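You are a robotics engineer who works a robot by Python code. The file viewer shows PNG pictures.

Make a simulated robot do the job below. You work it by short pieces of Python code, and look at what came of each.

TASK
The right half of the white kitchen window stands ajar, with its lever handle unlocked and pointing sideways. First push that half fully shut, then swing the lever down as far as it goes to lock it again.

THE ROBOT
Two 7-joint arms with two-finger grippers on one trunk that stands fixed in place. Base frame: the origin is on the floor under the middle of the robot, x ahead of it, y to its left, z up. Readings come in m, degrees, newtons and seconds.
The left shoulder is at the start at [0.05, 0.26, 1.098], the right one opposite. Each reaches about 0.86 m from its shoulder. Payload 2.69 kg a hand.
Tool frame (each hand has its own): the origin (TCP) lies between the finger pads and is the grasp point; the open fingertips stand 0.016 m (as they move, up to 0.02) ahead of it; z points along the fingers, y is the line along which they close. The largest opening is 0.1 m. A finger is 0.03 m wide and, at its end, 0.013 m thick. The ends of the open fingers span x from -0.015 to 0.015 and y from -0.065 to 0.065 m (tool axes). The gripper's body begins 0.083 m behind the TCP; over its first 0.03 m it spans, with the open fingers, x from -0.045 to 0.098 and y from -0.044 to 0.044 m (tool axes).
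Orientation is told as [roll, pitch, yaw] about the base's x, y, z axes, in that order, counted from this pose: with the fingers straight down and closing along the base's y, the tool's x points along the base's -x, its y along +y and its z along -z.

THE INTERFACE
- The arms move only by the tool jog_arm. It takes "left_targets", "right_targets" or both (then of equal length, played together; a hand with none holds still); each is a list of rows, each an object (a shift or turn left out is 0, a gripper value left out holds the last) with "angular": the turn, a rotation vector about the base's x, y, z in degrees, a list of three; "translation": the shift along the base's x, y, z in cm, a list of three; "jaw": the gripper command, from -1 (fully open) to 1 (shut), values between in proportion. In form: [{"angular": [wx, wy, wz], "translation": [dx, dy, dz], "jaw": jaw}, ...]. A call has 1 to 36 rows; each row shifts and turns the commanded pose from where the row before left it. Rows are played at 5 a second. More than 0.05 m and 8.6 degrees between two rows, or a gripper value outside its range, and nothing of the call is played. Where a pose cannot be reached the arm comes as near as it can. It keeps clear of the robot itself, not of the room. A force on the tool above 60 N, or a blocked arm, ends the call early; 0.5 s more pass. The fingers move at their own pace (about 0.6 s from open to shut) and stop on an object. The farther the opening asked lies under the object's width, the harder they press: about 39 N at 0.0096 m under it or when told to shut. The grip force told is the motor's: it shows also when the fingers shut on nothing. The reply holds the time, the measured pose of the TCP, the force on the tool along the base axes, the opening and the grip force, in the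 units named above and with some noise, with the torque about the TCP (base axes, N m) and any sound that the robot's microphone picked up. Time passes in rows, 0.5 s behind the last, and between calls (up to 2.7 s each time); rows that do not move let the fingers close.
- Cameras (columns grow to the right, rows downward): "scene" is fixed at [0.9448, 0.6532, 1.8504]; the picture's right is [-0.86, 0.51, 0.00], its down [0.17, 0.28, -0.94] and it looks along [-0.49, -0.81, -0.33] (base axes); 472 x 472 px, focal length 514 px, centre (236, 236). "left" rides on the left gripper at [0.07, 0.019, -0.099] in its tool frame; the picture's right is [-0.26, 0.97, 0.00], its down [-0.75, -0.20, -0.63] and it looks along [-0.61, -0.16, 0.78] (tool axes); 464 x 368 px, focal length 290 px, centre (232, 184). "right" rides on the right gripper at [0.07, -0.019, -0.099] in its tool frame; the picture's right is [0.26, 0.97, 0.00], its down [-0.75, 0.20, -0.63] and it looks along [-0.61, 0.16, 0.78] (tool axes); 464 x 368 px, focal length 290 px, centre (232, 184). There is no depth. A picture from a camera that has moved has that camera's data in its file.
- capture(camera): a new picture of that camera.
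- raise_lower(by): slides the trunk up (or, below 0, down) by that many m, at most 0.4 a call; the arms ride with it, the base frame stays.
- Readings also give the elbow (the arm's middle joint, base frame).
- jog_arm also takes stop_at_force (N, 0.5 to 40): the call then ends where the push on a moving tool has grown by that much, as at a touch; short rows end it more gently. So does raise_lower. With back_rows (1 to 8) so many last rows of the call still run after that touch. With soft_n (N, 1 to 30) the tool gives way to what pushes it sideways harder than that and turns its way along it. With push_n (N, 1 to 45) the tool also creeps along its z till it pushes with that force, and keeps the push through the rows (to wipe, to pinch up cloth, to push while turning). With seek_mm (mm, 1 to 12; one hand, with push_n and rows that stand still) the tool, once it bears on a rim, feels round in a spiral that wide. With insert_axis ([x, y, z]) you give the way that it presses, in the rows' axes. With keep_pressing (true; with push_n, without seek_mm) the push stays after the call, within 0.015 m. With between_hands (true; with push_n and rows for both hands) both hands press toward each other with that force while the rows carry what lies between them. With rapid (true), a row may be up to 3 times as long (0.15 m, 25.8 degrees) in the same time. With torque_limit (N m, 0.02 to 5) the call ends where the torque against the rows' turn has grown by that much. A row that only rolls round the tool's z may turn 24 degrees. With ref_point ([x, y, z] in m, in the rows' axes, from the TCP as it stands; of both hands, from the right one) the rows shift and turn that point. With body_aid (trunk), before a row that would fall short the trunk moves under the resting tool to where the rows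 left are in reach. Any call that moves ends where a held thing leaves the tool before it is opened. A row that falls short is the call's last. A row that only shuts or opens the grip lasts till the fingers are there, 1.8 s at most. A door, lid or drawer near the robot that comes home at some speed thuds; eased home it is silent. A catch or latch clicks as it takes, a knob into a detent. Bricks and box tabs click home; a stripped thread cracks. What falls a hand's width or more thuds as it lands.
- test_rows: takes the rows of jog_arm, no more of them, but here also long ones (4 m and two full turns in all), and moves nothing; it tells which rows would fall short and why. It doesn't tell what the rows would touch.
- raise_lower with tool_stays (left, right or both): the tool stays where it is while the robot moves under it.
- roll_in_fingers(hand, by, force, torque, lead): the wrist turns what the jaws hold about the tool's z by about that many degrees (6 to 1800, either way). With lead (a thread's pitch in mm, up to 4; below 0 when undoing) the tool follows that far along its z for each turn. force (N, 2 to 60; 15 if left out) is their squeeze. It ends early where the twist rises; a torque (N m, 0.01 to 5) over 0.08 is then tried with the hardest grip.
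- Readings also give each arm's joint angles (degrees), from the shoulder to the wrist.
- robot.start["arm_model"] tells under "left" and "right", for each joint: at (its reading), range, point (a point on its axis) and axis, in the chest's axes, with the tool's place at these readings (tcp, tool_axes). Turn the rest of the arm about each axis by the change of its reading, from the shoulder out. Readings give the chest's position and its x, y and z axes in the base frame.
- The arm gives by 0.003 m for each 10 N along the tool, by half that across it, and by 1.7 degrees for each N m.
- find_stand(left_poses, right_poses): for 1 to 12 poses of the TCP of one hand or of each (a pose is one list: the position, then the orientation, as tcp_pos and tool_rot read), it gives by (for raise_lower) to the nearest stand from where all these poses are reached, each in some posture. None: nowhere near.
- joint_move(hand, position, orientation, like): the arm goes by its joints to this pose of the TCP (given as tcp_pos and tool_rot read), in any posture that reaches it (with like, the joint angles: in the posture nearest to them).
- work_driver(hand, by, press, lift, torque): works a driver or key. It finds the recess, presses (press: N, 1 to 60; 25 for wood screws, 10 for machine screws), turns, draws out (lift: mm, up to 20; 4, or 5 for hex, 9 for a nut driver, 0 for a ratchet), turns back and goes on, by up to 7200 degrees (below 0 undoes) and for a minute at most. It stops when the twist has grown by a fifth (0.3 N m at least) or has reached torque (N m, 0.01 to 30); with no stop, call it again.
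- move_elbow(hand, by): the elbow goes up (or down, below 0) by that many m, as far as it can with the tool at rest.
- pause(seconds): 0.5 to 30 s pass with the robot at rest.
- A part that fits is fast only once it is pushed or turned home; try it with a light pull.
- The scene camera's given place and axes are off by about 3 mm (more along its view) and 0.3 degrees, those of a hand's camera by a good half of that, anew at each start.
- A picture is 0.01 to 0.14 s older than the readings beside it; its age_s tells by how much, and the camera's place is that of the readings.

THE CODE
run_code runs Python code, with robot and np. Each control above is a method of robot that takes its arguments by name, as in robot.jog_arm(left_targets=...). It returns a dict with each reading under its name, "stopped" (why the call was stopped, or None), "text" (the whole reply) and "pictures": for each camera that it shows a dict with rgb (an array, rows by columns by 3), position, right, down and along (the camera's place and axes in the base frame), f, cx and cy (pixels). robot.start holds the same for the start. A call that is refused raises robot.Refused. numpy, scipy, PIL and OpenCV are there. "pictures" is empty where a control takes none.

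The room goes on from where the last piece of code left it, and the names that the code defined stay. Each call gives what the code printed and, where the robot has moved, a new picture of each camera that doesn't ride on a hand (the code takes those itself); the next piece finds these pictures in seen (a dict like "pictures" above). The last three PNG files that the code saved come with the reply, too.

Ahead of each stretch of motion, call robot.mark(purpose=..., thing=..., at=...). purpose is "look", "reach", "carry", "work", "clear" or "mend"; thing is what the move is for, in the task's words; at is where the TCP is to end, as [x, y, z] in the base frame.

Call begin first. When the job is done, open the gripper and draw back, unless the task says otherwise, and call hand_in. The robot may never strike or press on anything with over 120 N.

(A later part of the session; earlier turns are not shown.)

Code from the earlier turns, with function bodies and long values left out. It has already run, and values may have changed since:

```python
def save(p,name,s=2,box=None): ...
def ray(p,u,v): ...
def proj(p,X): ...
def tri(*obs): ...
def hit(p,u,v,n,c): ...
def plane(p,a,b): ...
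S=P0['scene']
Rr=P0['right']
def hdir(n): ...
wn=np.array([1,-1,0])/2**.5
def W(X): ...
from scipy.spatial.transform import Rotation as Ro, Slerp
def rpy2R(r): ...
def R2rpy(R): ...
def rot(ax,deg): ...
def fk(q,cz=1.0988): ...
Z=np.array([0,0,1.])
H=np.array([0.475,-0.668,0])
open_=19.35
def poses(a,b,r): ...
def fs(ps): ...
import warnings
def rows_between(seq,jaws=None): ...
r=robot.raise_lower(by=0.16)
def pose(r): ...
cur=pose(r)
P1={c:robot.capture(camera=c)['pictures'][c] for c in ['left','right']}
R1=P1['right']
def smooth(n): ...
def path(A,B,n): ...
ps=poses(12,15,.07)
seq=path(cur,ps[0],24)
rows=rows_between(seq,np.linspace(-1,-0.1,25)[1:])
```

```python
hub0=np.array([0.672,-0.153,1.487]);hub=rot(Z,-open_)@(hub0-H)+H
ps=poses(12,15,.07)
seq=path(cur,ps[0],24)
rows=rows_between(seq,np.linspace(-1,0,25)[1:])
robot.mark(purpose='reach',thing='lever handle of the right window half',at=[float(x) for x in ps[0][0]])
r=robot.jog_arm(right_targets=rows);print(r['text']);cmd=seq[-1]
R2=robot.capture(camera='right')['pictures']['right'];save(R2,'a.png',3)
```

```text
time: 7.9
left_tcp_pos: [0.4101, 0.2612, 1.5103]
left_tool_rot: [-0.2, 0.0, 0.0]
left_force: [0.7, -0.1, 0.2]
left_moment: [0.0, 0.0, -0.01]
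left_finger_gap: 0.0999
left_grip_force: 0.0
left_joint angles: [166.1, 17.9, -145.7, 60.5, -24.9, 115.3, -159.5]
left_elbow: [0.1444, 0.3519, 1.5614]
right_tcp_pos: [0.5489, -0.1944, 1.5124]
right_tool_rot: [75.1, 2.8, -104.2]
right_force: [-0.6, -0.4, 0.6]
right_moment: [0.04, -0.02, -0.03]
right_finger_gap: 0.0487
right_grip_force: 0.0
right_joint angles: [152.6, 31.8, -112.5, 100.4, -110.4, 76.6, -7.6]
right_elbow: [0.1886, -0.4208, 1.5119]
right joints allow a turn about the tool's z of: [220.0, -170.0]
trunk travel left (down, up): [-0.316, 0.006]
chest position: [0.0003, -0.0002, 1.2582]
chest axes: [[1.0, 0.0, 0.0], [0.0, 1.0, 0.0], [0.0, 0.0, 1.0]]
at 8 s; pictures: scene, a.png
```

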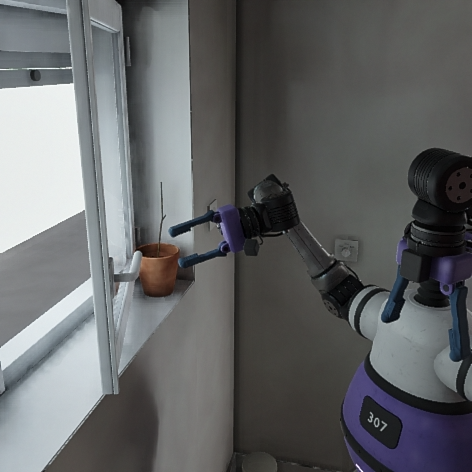

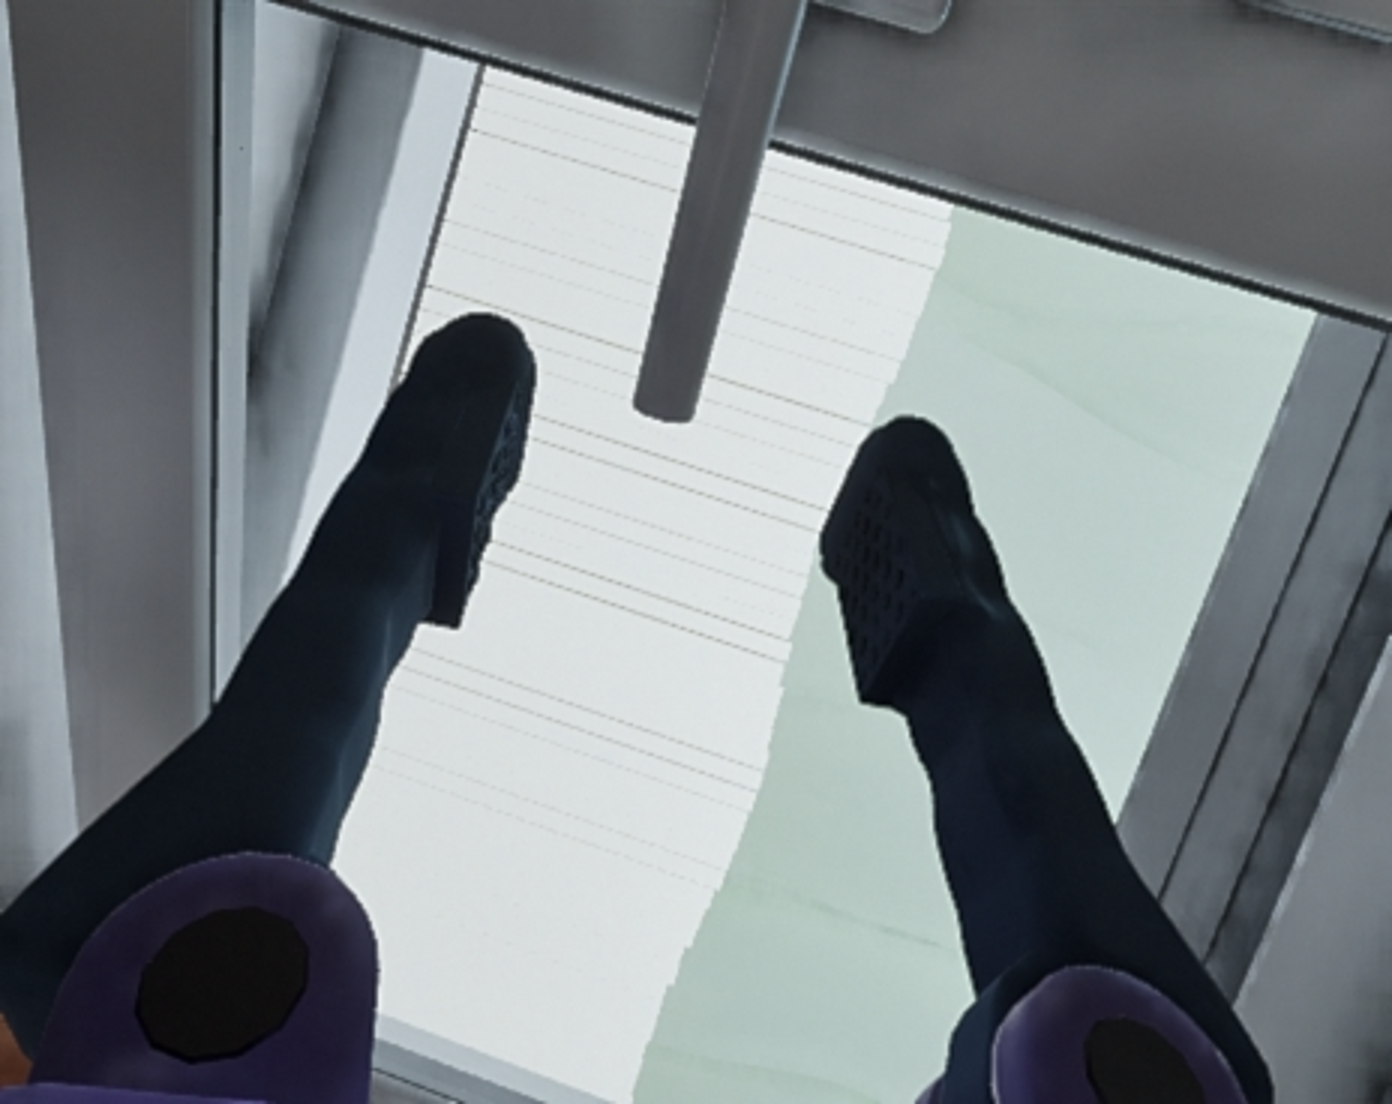

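```python
T,e=tri((S,138.5,254.5),(R1,186,352),(R2,221.7,136));print(T,e)
print(tri((R1,186,352),(R2,221.7,136)))
a=np.radians(64.6);st=np.array([np.cos(a),np.sin(a),0]);sn=np.array([np.sin(a),-np.cos(a),0])
def SS(X): return np.round([(X-T)@st,(X-T)@sn,X[2]],4)
print('lever top',SS(hit(R2,255,0,sn,T@sn)),SS(hit(R2,241,0,sn,T@sn)),SS(hit(R2,269,0,sn,T@sn)))
print('corner',SS(np.array([ 0.71784445, -0.14568545,  1.26198931])))
X,e=tri((Rr,211.5,322),(R1,217.7,226.7),(P1['left'],32.5,259.5));print('joint',SS(X),e)
# glass seal line, vertical
nA,cA=plane(R2,(90,0),(463,108));nB,cB=plane(R1,(130+497/6,220+232/6),(130+468/6,220+765/6))
X=np.linalg.solve(np.array([nA,nB,Z]),[cA,cB,1.487]);print('seal',SS(X),np.cross(nA,nB)/np.linalg.norm(np.cross(nA,nB)))
for off in [0.04,0.045,0.05]:
    print('rosette',SS(hit(R2,310,10.5,sn,T@sn+off)),SS(hit(R1,130+650/6,220+795/6,sn,T@sn+off)))
for uv in [(134,277),(114,277.8),(124,277.4)]: print('neck',SS(hit(S,*uv,Z,T[2])))
# average several scene frames for sharper look
ims=[robot.capture(camera='scene')['pictures']['scene']['rgb'].astype(float) for _ in range(6)]
Sa=dict(S);Sa['rgb']=np.mean(ims,0)
save(Sa,'a.png',14,(95,240,155,310))
save(Sa,'b.png',8,(110,190,250,280))
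for y in [-1,1]:
    p,R=pose(r);print(proj(S,p+R@[0,y*0.031,0.018]))
print(proj(P1['left'],T),proj(P1['left'],hub0))
```

```text
[ 0.62586139 -0.24822896  1.48828919] [array([ 0.6, -1. ]), array([-1.6, -0.6]), array([-0.8, -3.3])]
(array([ 0.62165243, -0.24719542,  1.49020491]), [array([-0. , -0.1]), array([0.1, 0. ])])
lever top [ 0.0863 -0.      1.4886] [ 0.0843 -0.      1.4801] [ 0.0883 -0.      1.4969]
corner [0.1321 0.0391 1.262 ]
joint [0.0611 0.0421 1.2695] [array([0.2, 1.2]), array([-0.4, -0.5]), array([ 0.3, -0.3])]
seal [0.0604 0.0471 1.487 ] [0.00347997 0.00492815 0.9999818 ]
rosette [0.0937 0.04   1.5221] [0.1007 0.04   1.4529]
rosette [0.0943 0.045  1.522 ] [0.1051 0.045  1.4503]
rosette [0.0949 0.05   1.522 ] [0.1095 0.05   1.4478]
neck [ 1.1400e-01 -4.0000e-04  1.4883e+00]
neck [0.1142 0.0339 1.4883]
neck [0.1141 0.0168 1.4883]
[182.23524628 260.60241305]
[172.58172265 231.69852824]
[-124.29719509  381.68915323] [-29.28680356 386.23490399]
at 8 s; pictures: a.png, b.png
```

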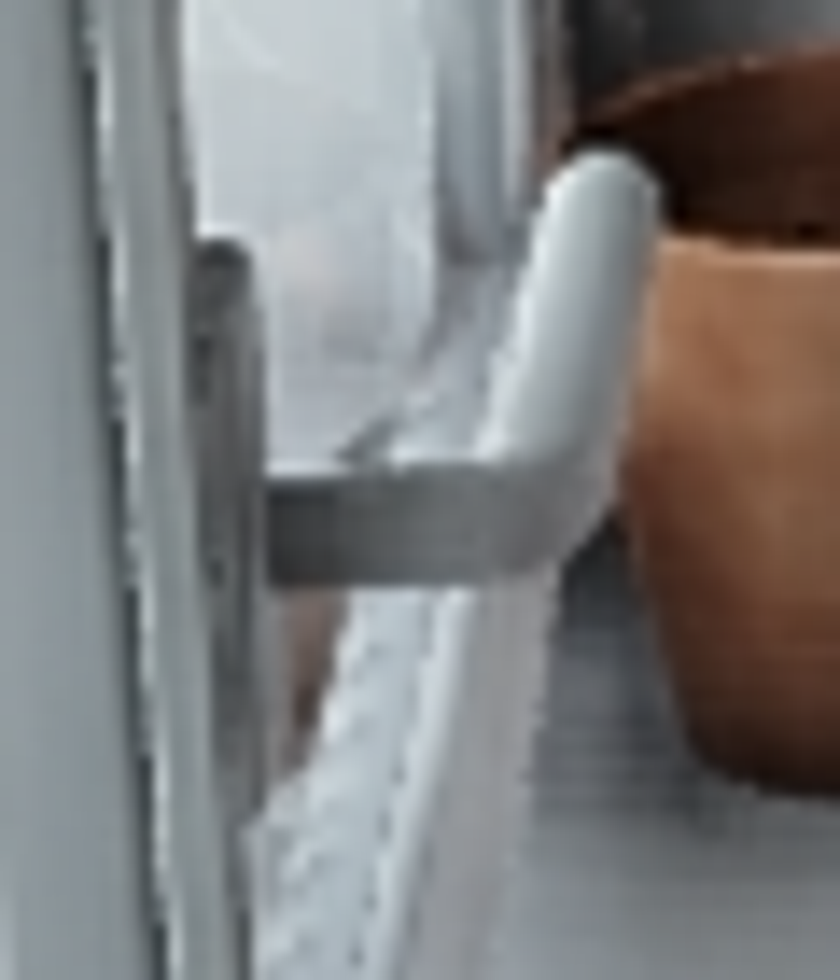

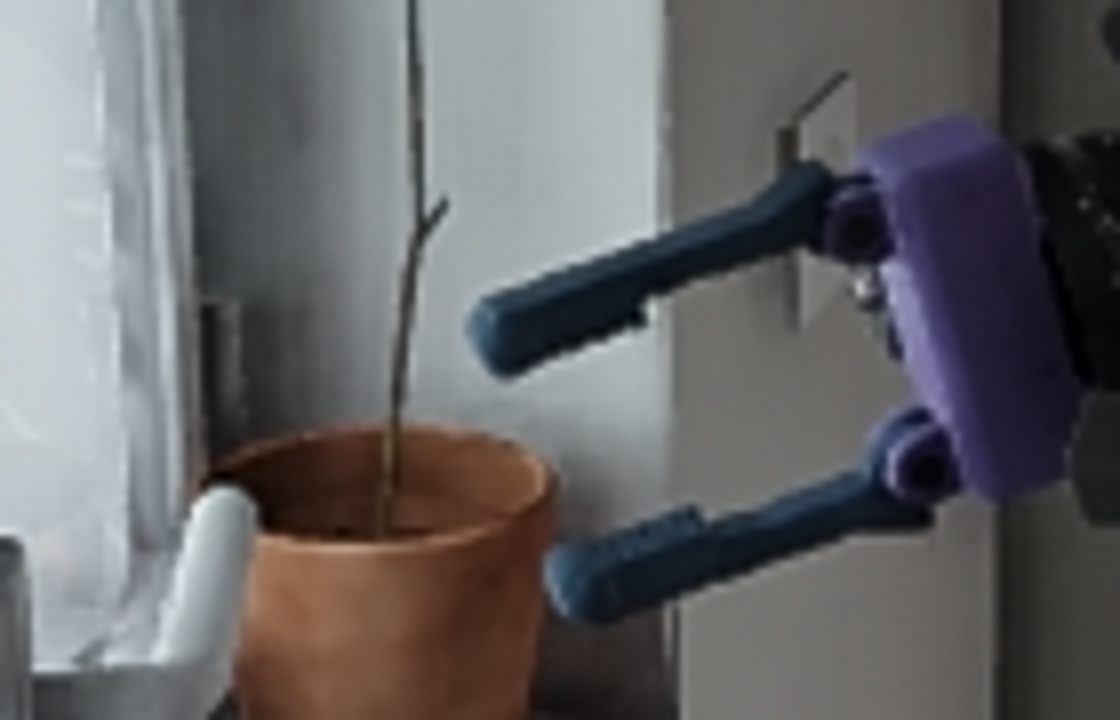

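```python
T=np.array([0.624,-0.247,1.489]);hub0=T+0.11*st
pg=T+0.035*st
Rg=cmd[1]
seq=path(cmd,(pg,Rg),9)
rows=rows_between(seq,np.linspace(0,0.25,10)[1:])
robot.mark(purpose='reach',thing='lever handle of the right window half',at=[float(x) for x in pg])
r=robot.jog_arm(right_targets=rows);cmd=seq[-1]
def show(r):
    print({k:r[k] for k in r if k.startswith('right') or k in('stopped','time','chest position')})
    print([l for l in r['text'].split('\n') if not l.startswith(('left','right','chest','trunk','time'))])
show(r)
R3=robot.capture(camera='right')['pictures']['right'];save(R3,'a.png',3)
print(proj(R3,T)*3,proj(R3,pg)*3,proj(R3,T+0.07*st)*3)
```

```text
{'stopped': None, 'time': 10.0, 'right_tcp_pos': [0.6387, -0.2138, 1.4879], 'right_tool_rot': [75.6, 2.9, -104.3], 'right_force': [0.3, -0.5, 0.4], 'right_moment': [0.02, -0.04, 0.02], 'right_finger_gap': 0.0389, 'right_grip_force': 0.1, 'right_joint angles': [143.3, 29.1, -116.2, 88.5, -116.8, 67.1, -10.2], 'right_elbow': [0.2342, -0.4028, 1.4893], "right joints allow a turn about the tool's z of": [220.0, -170.0], 'chest position': [0.0, 0.0003, 1.2585]}
[]
[638.50840588 708.70597933] [694.30017247 514.72919258] [766.20289918 264.73782756]
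at 10 s; pictures: scene, a.png
```

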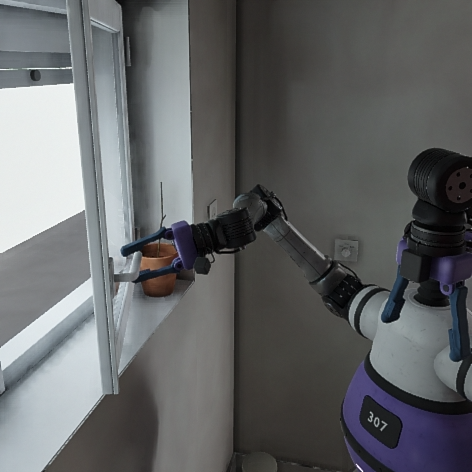

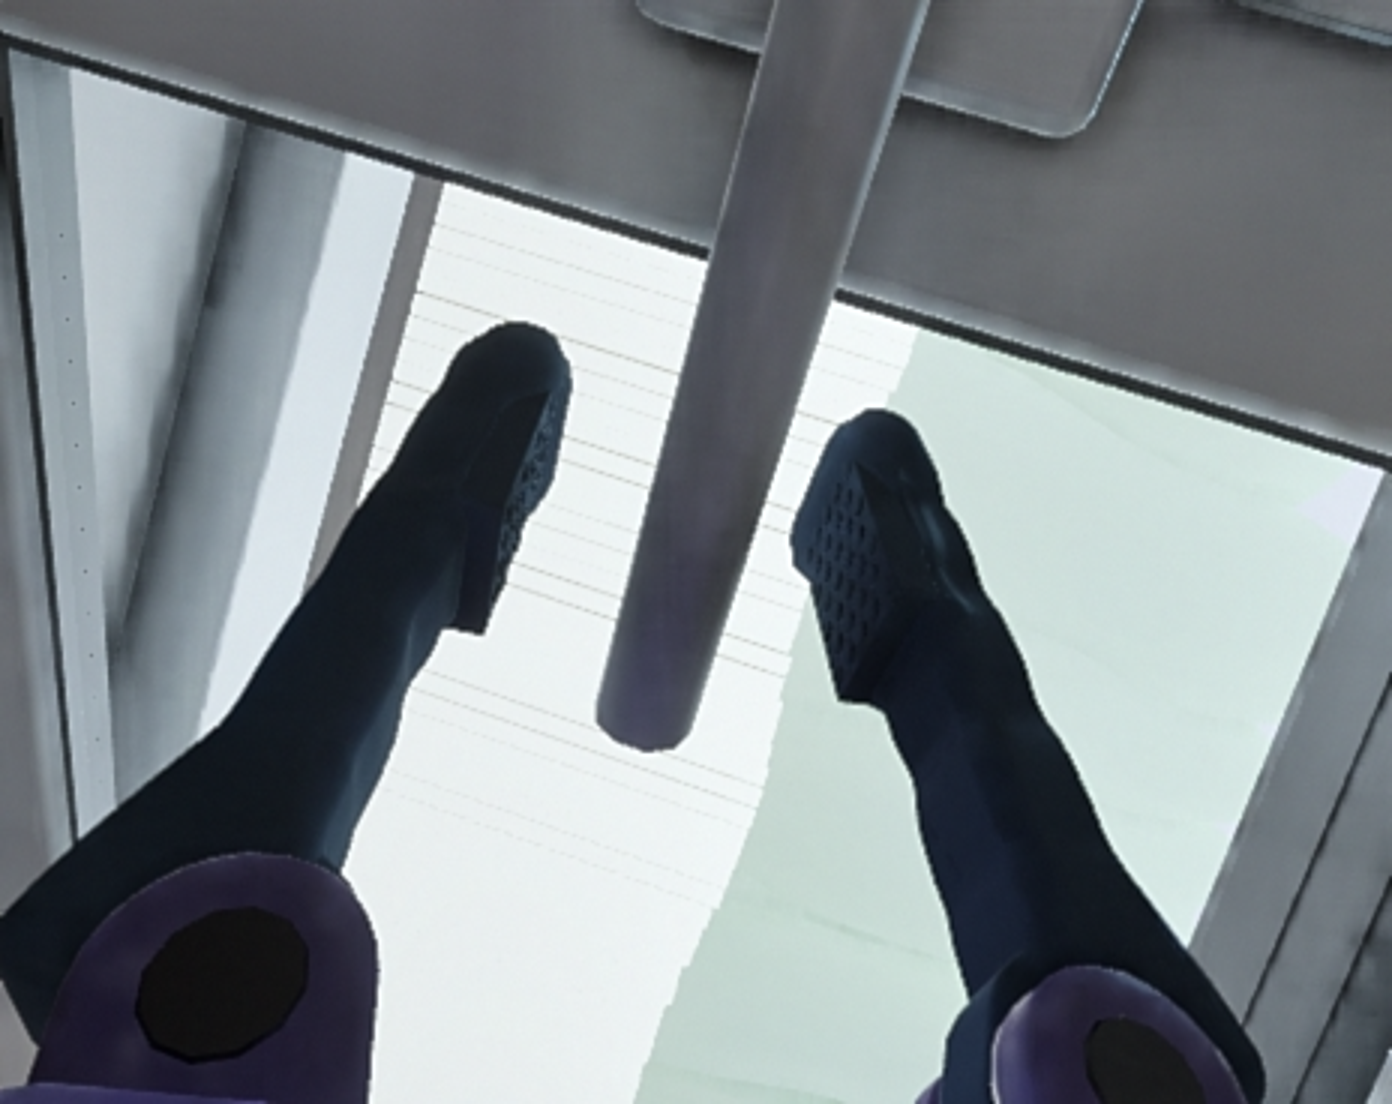

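```python
X,e=tri((R2,310,10.7),(R3,353.3,45));print('rosette',SS(X),e)
X,e=tri((R1,186,352),(R2,221.7,136),(R3,215.5,240.5));print('tip',X,SS(X),e)
robot.mark(purpose='reach',thing='lever handle of the right window half',at=[float(x) for x in pg])
r=robot.jog_arm(right_targets=[{'translation':[0,0,0.1],'jaw':1},{'jaw':1}]);show(r)
cmd=(cmd[0]+0.001*Z,cmd[1])
G0=pose(r)
R4=robot.capture(camera='right')['pictures']['right'];save(R4,'a.png',2)
H=np.array([0.465,-0.688,0])
def swing(P,deg): Q=rot(Z,-deg);return (Q@(P[0]-H)+H,Q@P[1])
if 0.01<r['right_finger_gap']<0.022 and np.linalg.norm(r['right_force'])<15:
    seq=[swing(cmd,15*s) for s in smooth(18)]
    robot.mark(purpose='work',thing='right half of the window',at=[float(x) for x in seq[-1][0]])
    r=robot.jog_arm(right_targets=rows_between(seq),stop_at_force=25);show(r);cmd=seq[-1];print(cmd[0],R2rpy(cmd[1]))
    R5=robot.capture(camera='right')['pictures']['right'];save(R5,'b.png',2)
```

```text
rosette [0.0941 0.0432 1.5224] [array([ 0.7, -1. ]), array([-1.3,  1.5])]
tip [ 0.62206315 -0.24720567  1.49038171] [-1.0000e-03 -1.7000e-03  1.4904e+00] [array([-0.1,  0.3]), array([ 0.5, -0.3]), array([-1.3,  0.4])]
{'stopped': None, 'time': 11.0, 'right_tcp_pos': [0.6384, -0.2147, 1.4906], 'right_tool_rot': [75.6, 2.8, -104.3], 'right_force': [0.1, -0.3, 0.6], 'right_moment': [-0.05, -0.08, -0.01], 'right_finger_gap': 0.0082, 'right_grip_force': 38.9, 'right_joint angles': [143.4, 29.1, -116.1, 88.4, -116.8, 67.0, -10.4], 'right_elbow': [0.232, -0.4057, 1.4908], "right joints allow a turn about the tool's z of": [220.0, -170.0], 'chest position': [0.0, 0.0002, 1.2585]}
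[]
at 11 s; pictures: scene, a.png
```

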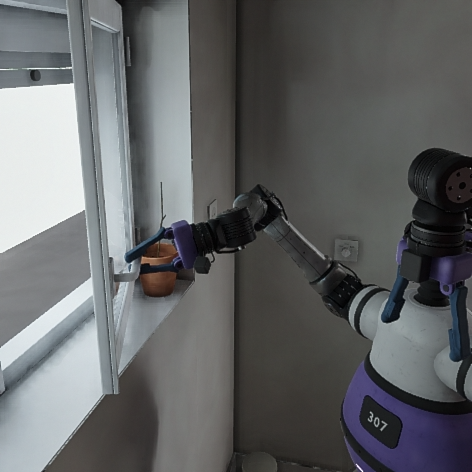

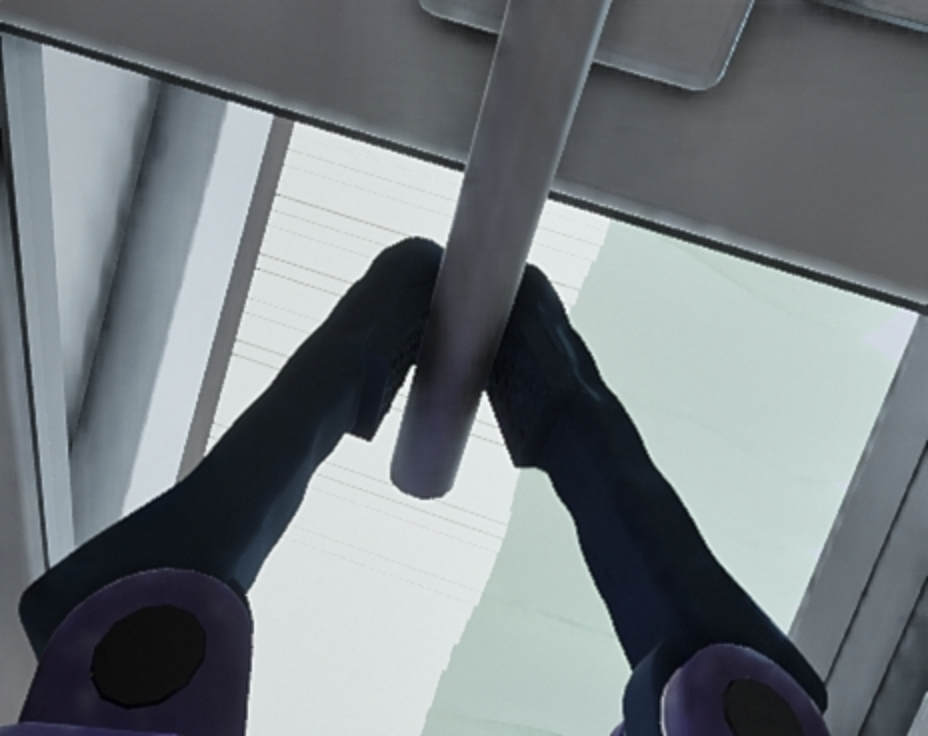

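```python
cmdG=cmd
seq=[swing(cmd,15*s) for s in smooth(18)]
robot.mark(purpose='work',thing='right half of the window',at=[float(x) for x in seq[-1][0]])
r=robot.jog_arm(right_targets=rows_between(seq),stop_at_force=25);show(r);cmd=seq[-1];print(cmd[0],R2rpy(cmd[1]))
R5=robot.capture(camera='right')['pictures']['right'];save(R5,'b.png',2)
L5=robot.capture(camera='left')['pictures']['left'];save(L5,'a.png',4,(0,230,240,368))
S5=robot.capture(camera='scene')['pictures']['scene'];save(S5,'c.png',4,(0,200,220,430))
```

```text
{'stopped': None, 'time': 16.9, 'right_tcp_pos': [0.7555, -0.2757, 1.4899], 'right_tool_rot': [75.2, 3.0, -119.2], 'right_force': [2.1, 1.5, 0.1], 'right_moment': [-0.16, 0.12, 0.0], 'right_finger_gap': 0.0082, 'right_grip_force': 38.5, 'right_joint angles': [129.6, 14.3, -118.4, 49.8, -117.0, 64.3, -19.6], 'right_elbow': [0.3058, -0.3262, 1.4562], "right joints allow a turn about the tool's z of": [200.0, -150.0], 'chest position': [0.0004, 0.0003, 1.2585]}
[]
[ 0.7554056 -0.2765251  1.49     ] [  75.3134683     3.08466206 -119.04761655]
at 17 s; pictures: scene, b.png, a.png, c.png
```

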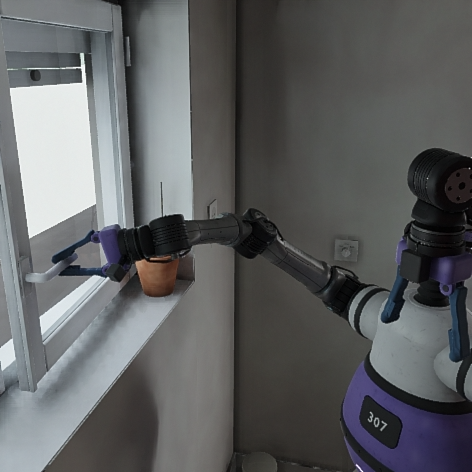

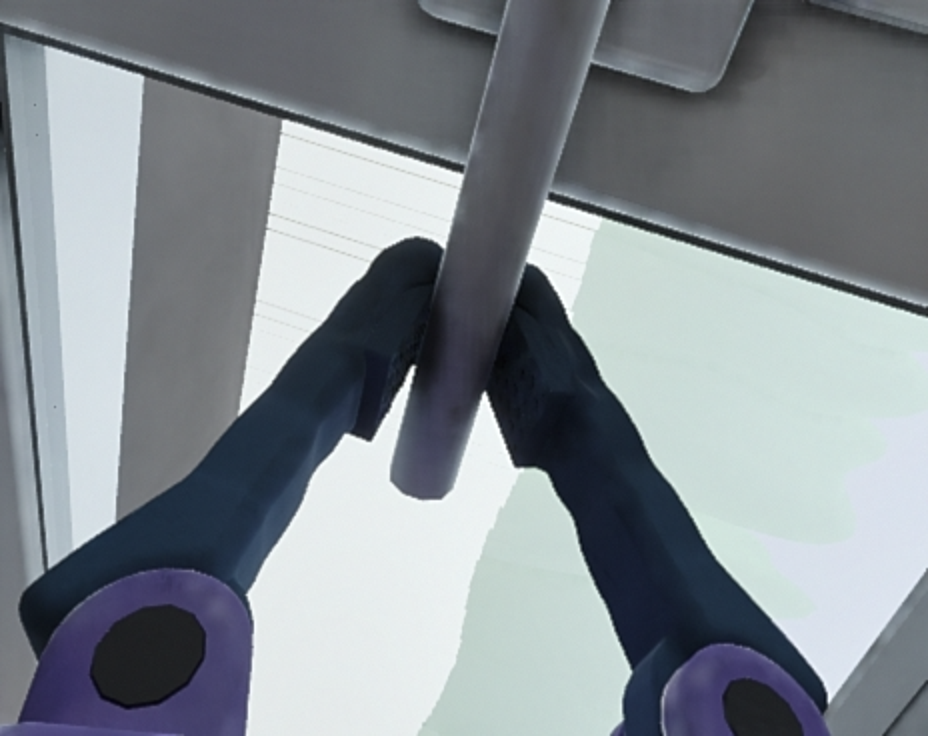

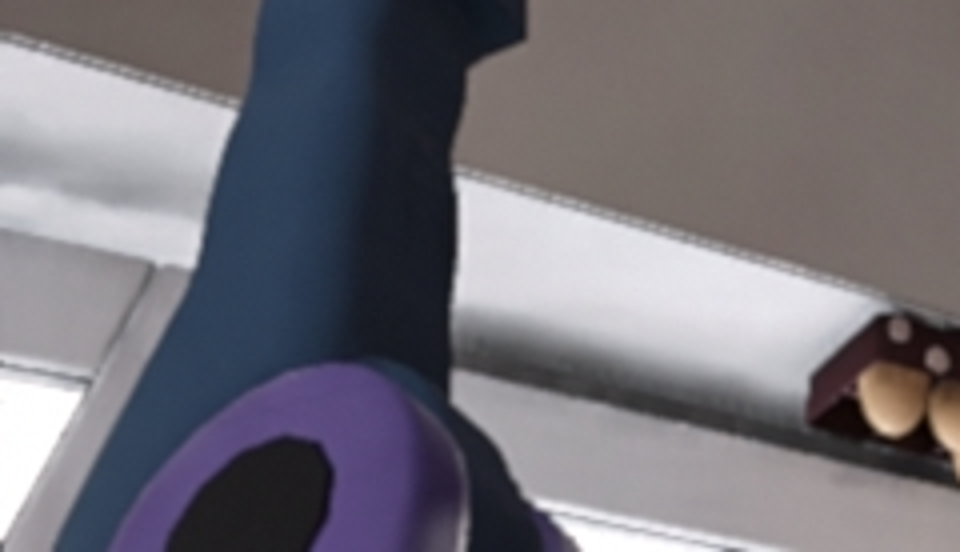

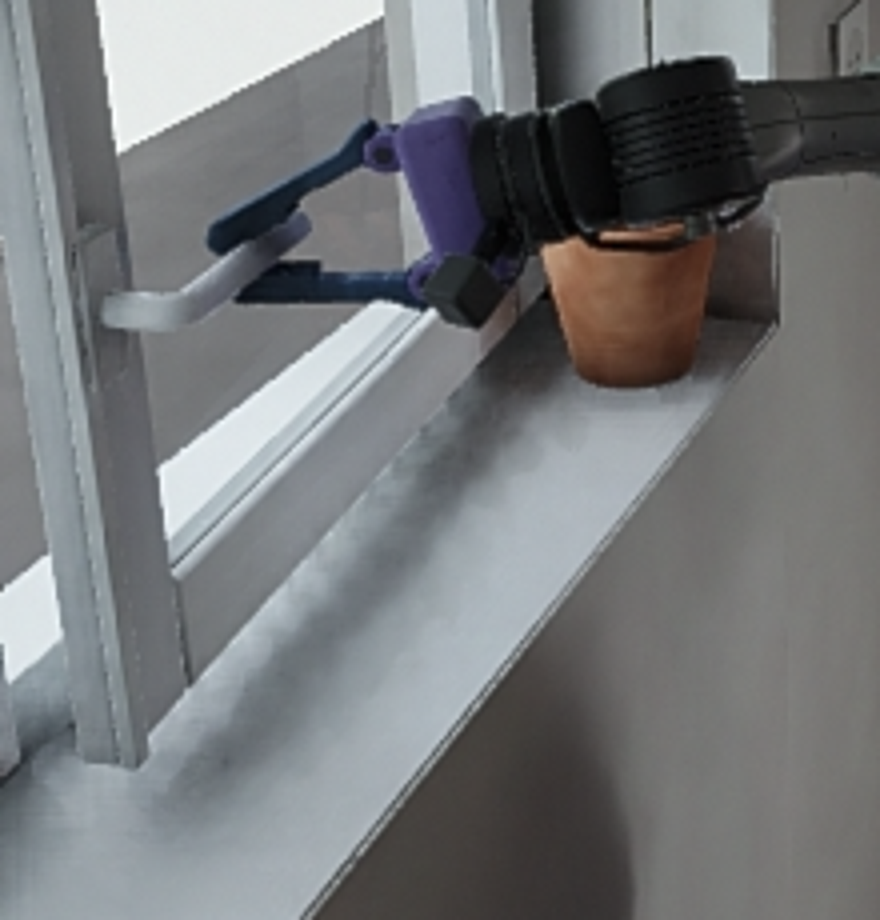

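```python
hub0=np.array([0.6225,-0.2472,1.490])+0.111*st
def turn(P,hubp,ax,deg): Q=rot(ax,deg);return (Q@(P[0]-hubp)+hubp,Q@P[1])
Pc=swing(cmdG,20);hubc=swing((hub0,np.eye(3)),20)[0]
print(robot.test_rows(right_targets=rows_between([cmd,Pc]+[turn(Pc,hubc,wn,d) for d in range(10,111,10)]))['text'])
seq=[swing(cmdG,d) for d in [15,15.5,16,16.5,17,17.5,18]+list(np.arange(18.2,21.1,0.15))]
print(robot.test_rows(right_targets=rows_between(seq))['text'])
robot.mark(purpose='work',thing='right half of the window',at=[float(x) for x in Pc[0]])
r=robot.jog_arm(right_targets=rows_between(seq),stop_at_force=12);show(r)
def ang(p):
    a=p-H;b=cmdG[0]-H;return np.degrees(np.arctan2(b[1],b[0])-np.arctan2(a[1],a[0]))
print(ang(pose(r)[0]),W(np.array(r['right_force'])))
R6=robot.capture(camera='right')['pictures']['right'];save(R6,'b.png',2)
L6=robot.capture(camera='left')['pictures']['left'];save(L6,'a.png',4,(0,230,240,368))
S6=robot.capture(camera='scene')['pictures']['scene'];save(S6,'c.png',4,(0,200,220,430))
```

```text
right hand would fall short: row 11, 12 (row 11: the arm is stretched; short by 0.003 m and 2.0 degrees; no clear posture reaches the last pose from here; with body_aid the robot looks for a place from which the rows are in reach)
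every row is in reach
{'stopped': "stopped in row 22 (right hand): the force on the tool changed by as much as was asked; the commanded pose now lies on the row's line, as far along as the tool got", 'time': 21.9, 'right_tcp_pos': [0.7879, -0.301, 1.4896], 'right_tool_rot': [75.1, 2.8, -124.0], 'right_force': [-4.3, 0.8, 0.0], 'right_moment': [0.01, -0.01, 0.05], 'right_finger_gap': 0.0082, 'right_grip_force': 38.8, 'right_joint angles': [121.9, 5.0, -117.6, 25.1, -114.8, 61.2, -29.4], 'right_elbow': [0.3376, -0.2696, 1.4257], "right joints allow a turn about the tool's z of": [200.0, -140.0], 'chest position': [-0.0018, 0.0008, 1.2597]}
['heard: click', "stopped in row 22 (right hand): the force on the tool changed by as much as was asked; the commanded pose now lies on the row's line, as far along as the tool got"]
19.627303525769783 [-2.4749 -3.6062  0.    ]
at 22 s; pictures: scene, b.png, a.png, c.png
```

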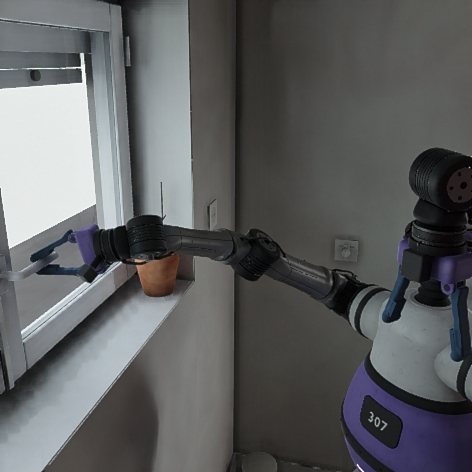

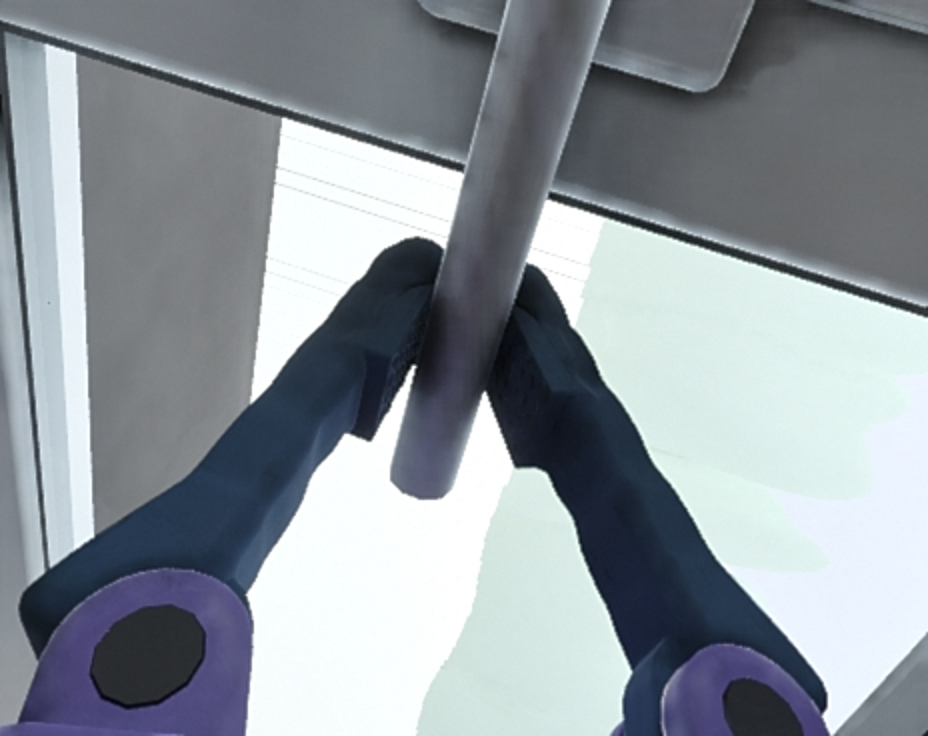

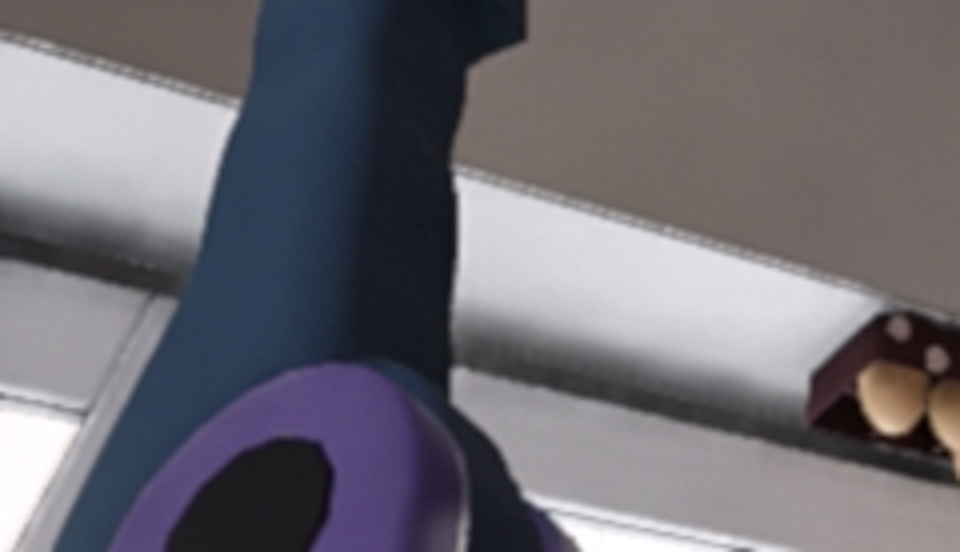

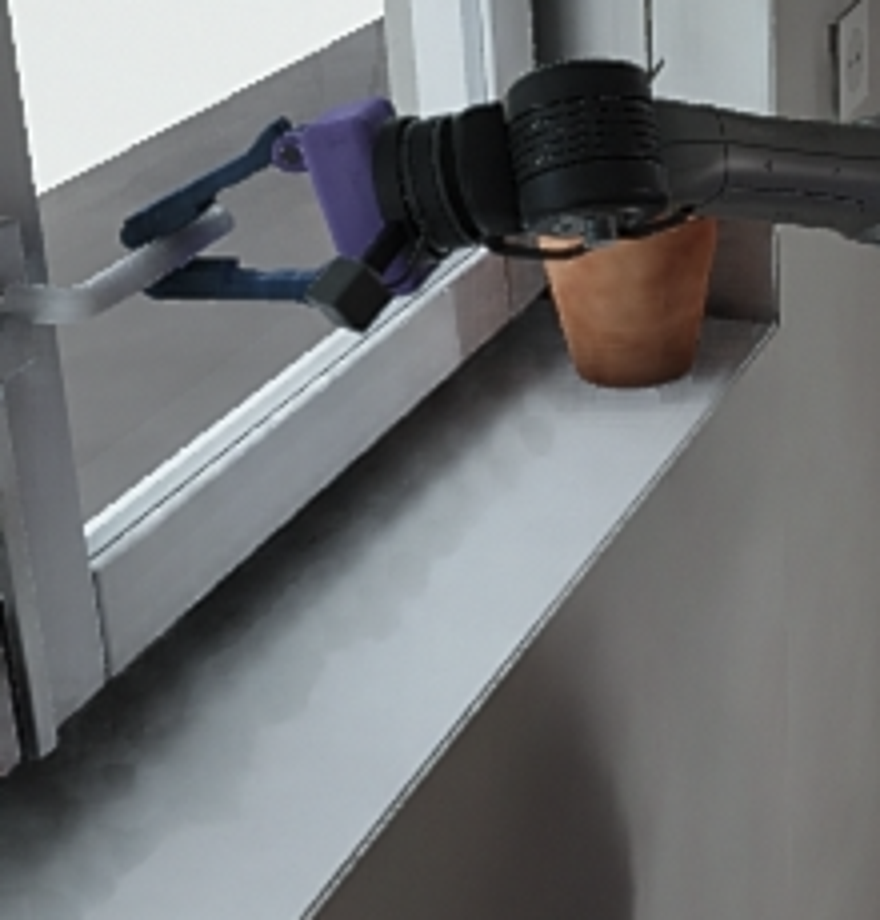

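```python
print('sash dir',hdir(plane(S6,(110/4,200+678/4),(545/4,200+295/4))[0]),'frame dir',hdir(plane(S,(8,388.5),(93,313))[0]))
for u,v in [(0,257),(175,297),(455,367),(960,490)]: print(W(hit(L6,u/4,230+v/4,Z,1.265)))
Pn=pose(r);A=ang(Pn[0])
hubc=Pn[0]+rot(Z,-19.8)@(hub0-G0[0]);hubc[2]=1.490;print(hubc,W(hubc),W(Pn[0]))
ax=rot(Z,-19.8)@sn;tt=rot(Z,-19.8)@st;print(ax)
shn=np.array([0.05,-0.26,1.2597])
def tp(d,extra):
    P=(Pn[0],rot(tt,extra*min(d,90)/90)@Pn[1]);return turn(P,hubc,ax,d)
for extra in [0,4,8]:
    ds=list(range(10,81,10))+list(range(84,113,4))
    print(extra,[(d,float(round(np.linalg.norm(tp(d,extra)[0]-0.205*tp(d,extra)[1][:,2]-shn),3))) for d in [0]+ds])
    print(robot.test_rows(right_targets=rows_between([Pn]+[tp(d,extra) for d in ds]))['text'])
```

```text
sash dir 44.06870104900064 frame dir 44.1878404797113
[0.2889 0.8176 1.265 ]
[0.3793 0.8151 1.265 ]
[0.5432 0.8184 1.265 ]
[0.9128 0.821  1.265 ]
[ 0.84069337 -0.24797829  1.49      ] [0.4191 0.7698 1.49  ] [0.3443 0.77   1.4896]
[ 0.70463421 -0.70957074  0.        ]
0 [(0, 0.642), (10, 0.628), (20, 0.616), (30, 0.608), (40, 0.604), (50, 0.603), (60, 0.607), (70, 0.614), (80, 0.624), (84, 0.629), (88, 0.635), (92, 0.641), (96, 0.647), (100, 0.654), (104, 0.661), (108, 0.668), (112, 0.675)]
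right hand would fall short: row 13, 14, 15, 16 (row 13: the arm is stretched; short by 0.003 m and 2.0 degrees; no clear posture reaches the last pose from here; with body_aid the robot looks for a place from which the rows are in reach)
4 [(0, 0.642), (10, 0.628), (20, 0.617), (30, 0.609), (40, 0.603), (50, 0.602), (60, 0.603), (70, 0.609), (80, 0.618), (84, 0.622), (88, 0.627), (92, 0.632), (96, 0.638), (100, 0.645), (104, 0.652), (108, 0.659), (112, 0.666)]
right hand would fall short: row 15, 16 (row 15: the arm is stretched; short by 0.007 m and 4.0 degrees; no clear posture reaches the last pose from here; with body_aid the robot looks for a place from which the rows are in reach)
8 [(0, 0.642), (10, 0.629), (20, 0.618), (30, 0.609), (40, 0.603), (50, 0.6), (60, 0.601), (70, 0.604), (80, 0.612), (84, 0.615), (88, 0.62), (92, 0.625), (96, 0.631), (100, 0.637), (104, 0.644), (108, 0.651), (112, 0.658)]
right hand would fall short: row 16 (row 16: joint 5 at its end (1 is at the shoulder); short by 0.006 m and 4.0 degrees; no clear posture reaches the last pose from here; with body_aid the robot looks for a place from which the rows are in reach)
at 22 s; pictures: scene
```

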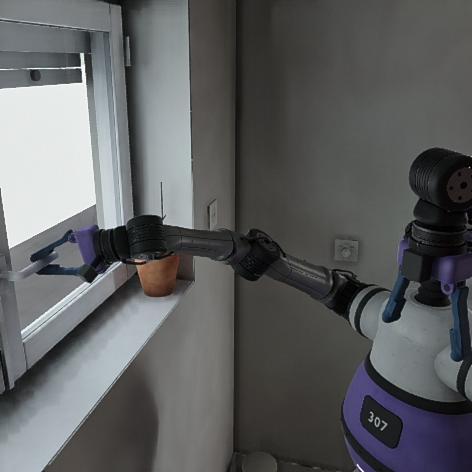

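```python
def tq(d): 
    P=tp(d,4);return (P[0]+0.0012*ax,P[1])
seq=[Pn]+[tq(d) for d in [0,1.5,4]+list(np.linspace(7.5,60,16))]
robot.mark(purpose='work',thing='lever handle',at=[float(x) for x in tq(90)[0]])
r=robot.jog_arm(right_targets=rows_between(seq),stop_at_force=22);show(r)
print(seq[-1][0],R2rpy(seq[-1][1]),W(np.array(r['right_force'])),W(np.array(r['right_moment'])))
R7=robot.capture(camera='right')['pictures']['right'];save(R7,'b.png',2)
S7=robot.capture(camera='scene')['pictures']['scene'];save(S7,'c.png',4,(0,200,220,430))
```

```text
{'stopped': None, 'time': 26.1, 'right_tcp_pos': [0.8127, -0.2767, 1.4257], 'right_tool_rot': [92.6, 61.6, -112.1], 'right_force': [-4.0, 0.8, -0.5], 'right_moment': [-0.13, -0.09, -0.1], 'right_finger_gap': 0.0082, 'right_grip_force': 38.6, 'right_joint angles': [116.6, 15.9, -116.7, 50.6, -148.3, 53.7, 59.2], 'right_elbow': [0.3407, -0.3356, 1.3959], "right joints allow a turn about the tool's z of": [120.0, -240.0], 'chest position': [-0.0019, 0.0006, 1.2597]}
[]
[ 0.81553695 -0.27524649  1.42500265] [  92.74306248   61.33380033 -111.66908709] [-2.2627 -3.3941 -0.5   ] [-0.1556 -0.0283 -0.1   ]
at 26 s; pictures: scene, b.png, c.png
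```

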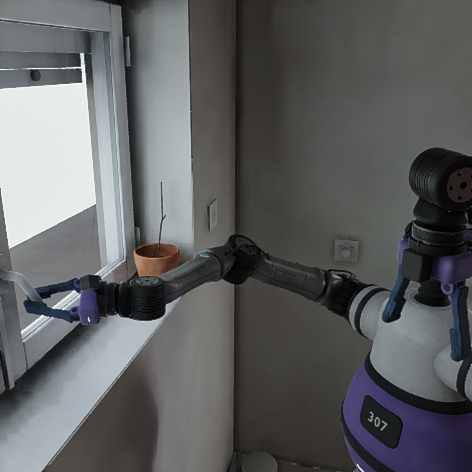

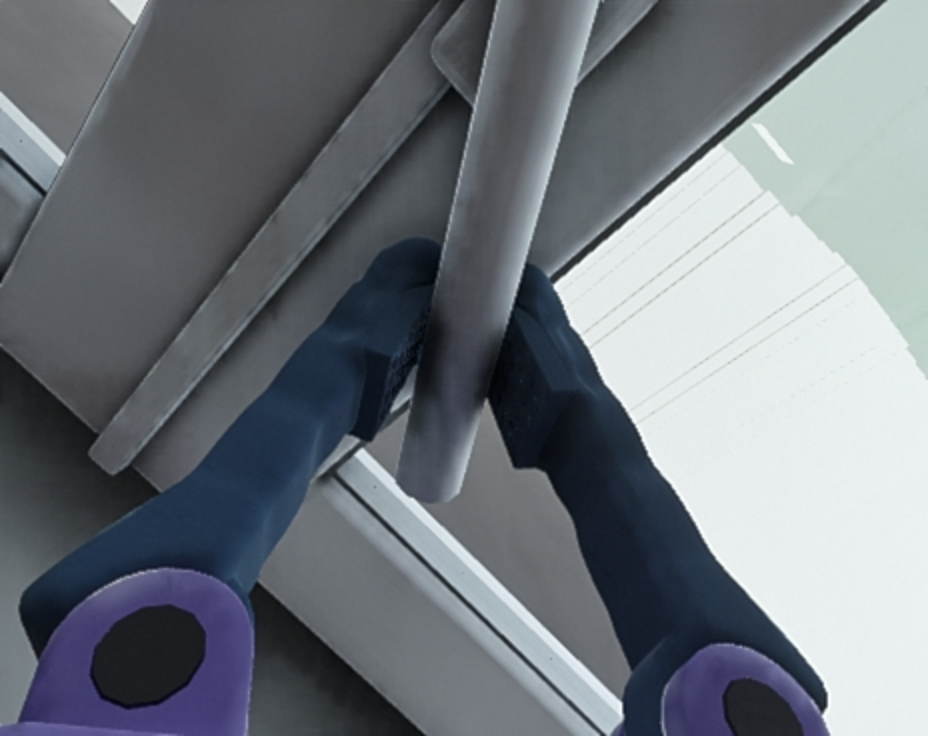

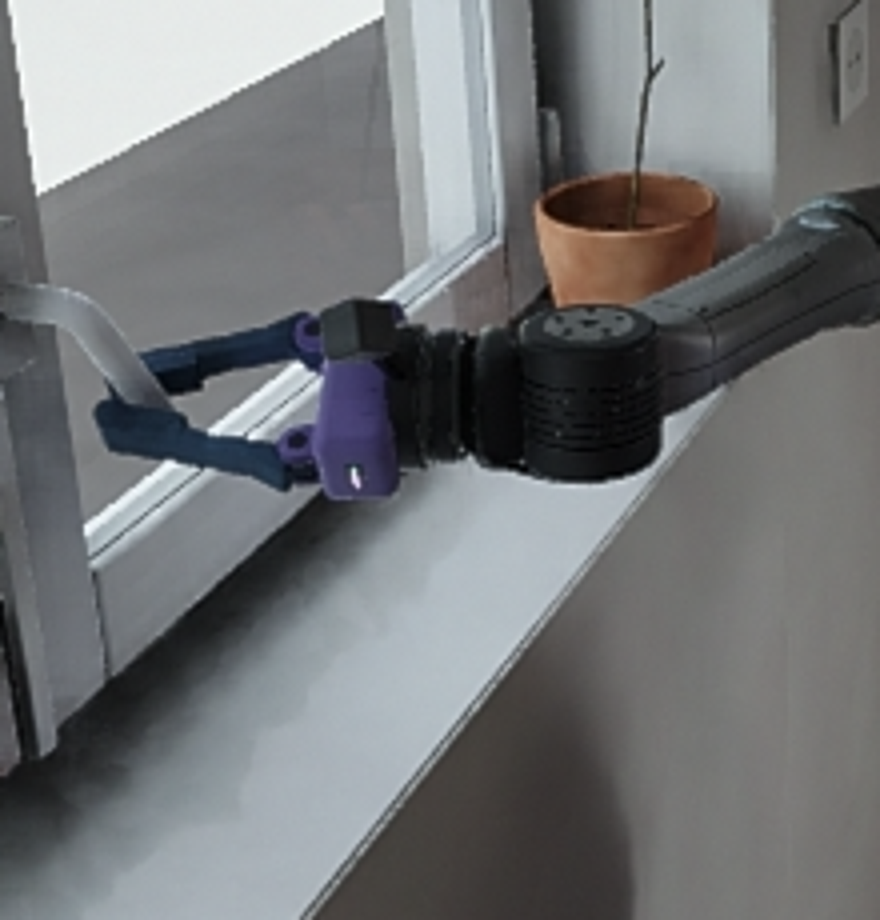

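```python
ds=[60,62,65,68.5,72,75.5,79,82,84.5,86.5]+list(np.arange(88,101,1.0))
seq=[tq(d) for d in ds]
print(robot.test_rows(right_targets=rows_between(seq))['text'])
robot.mark(purpose='work',thing='lever handle',at=[float(x) for x in tq(90)[0]])
r=robot.jog_arm(right_targets=rows_between(seq),stop_at_force=14);show(r)
p=pose(r)[0];print('angle',np.degrees(np.arctan2(-(p-hubc)[2],-(p-hubc)@tt)),W(p),W(np.array(r['right_force'])),W(np.array(r['right_moment'])))
R8=robot.capture(camera='right')['pictures']['right'];save(R8,'b.png',3)
S8=robot.capture(camera='scene')['pictures']['scene'];save(S8,'c.png',4,(0,200,220,430))
```

```text
every row is in reach
{'stopped': "stopped in row 20 (right hand): the force on the tool changed by as much as was asked; the commanded pose now lies on the row's line, as far along as the tool got", 'time': 30.5, 'right_tcp_pos': [0.8436, -0.2476, 1.4157], 'right_tool_rot': [-166.3, 76.4, -13.3], 'right_force': [-7.0, -1.0, 1.3], 'right_moment': [-0.26, -0.01, 0.04], 'right_finger_gap': 0.0067, 'right_grip_force': 38.7, 'right_joint angles': [108.5, 4.2, -122.0, 32.5, -161.2, 51.6, 103.3], 'right_elbow': [0.367, -0.267, 1.3549], "right joints allow a turn about the tool's z of": [70.0, -280.0], 'chest position': [-0.0022, 0.0003, 1.2599]}
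['heard: click', "stopped in row 20 (right hand): the force on the tool changed by as much as was asked; the commanded pose now lies on the row's line, as far along as the tool got"]
angle 91.79541692674823 [0.4214 0.7716 1.4157] [-5.6569 -4.2426  1.3   ] [-0.1909 -0.1768  0.04  ]
at 31 s; pictures: scene, b.png, c.png
```

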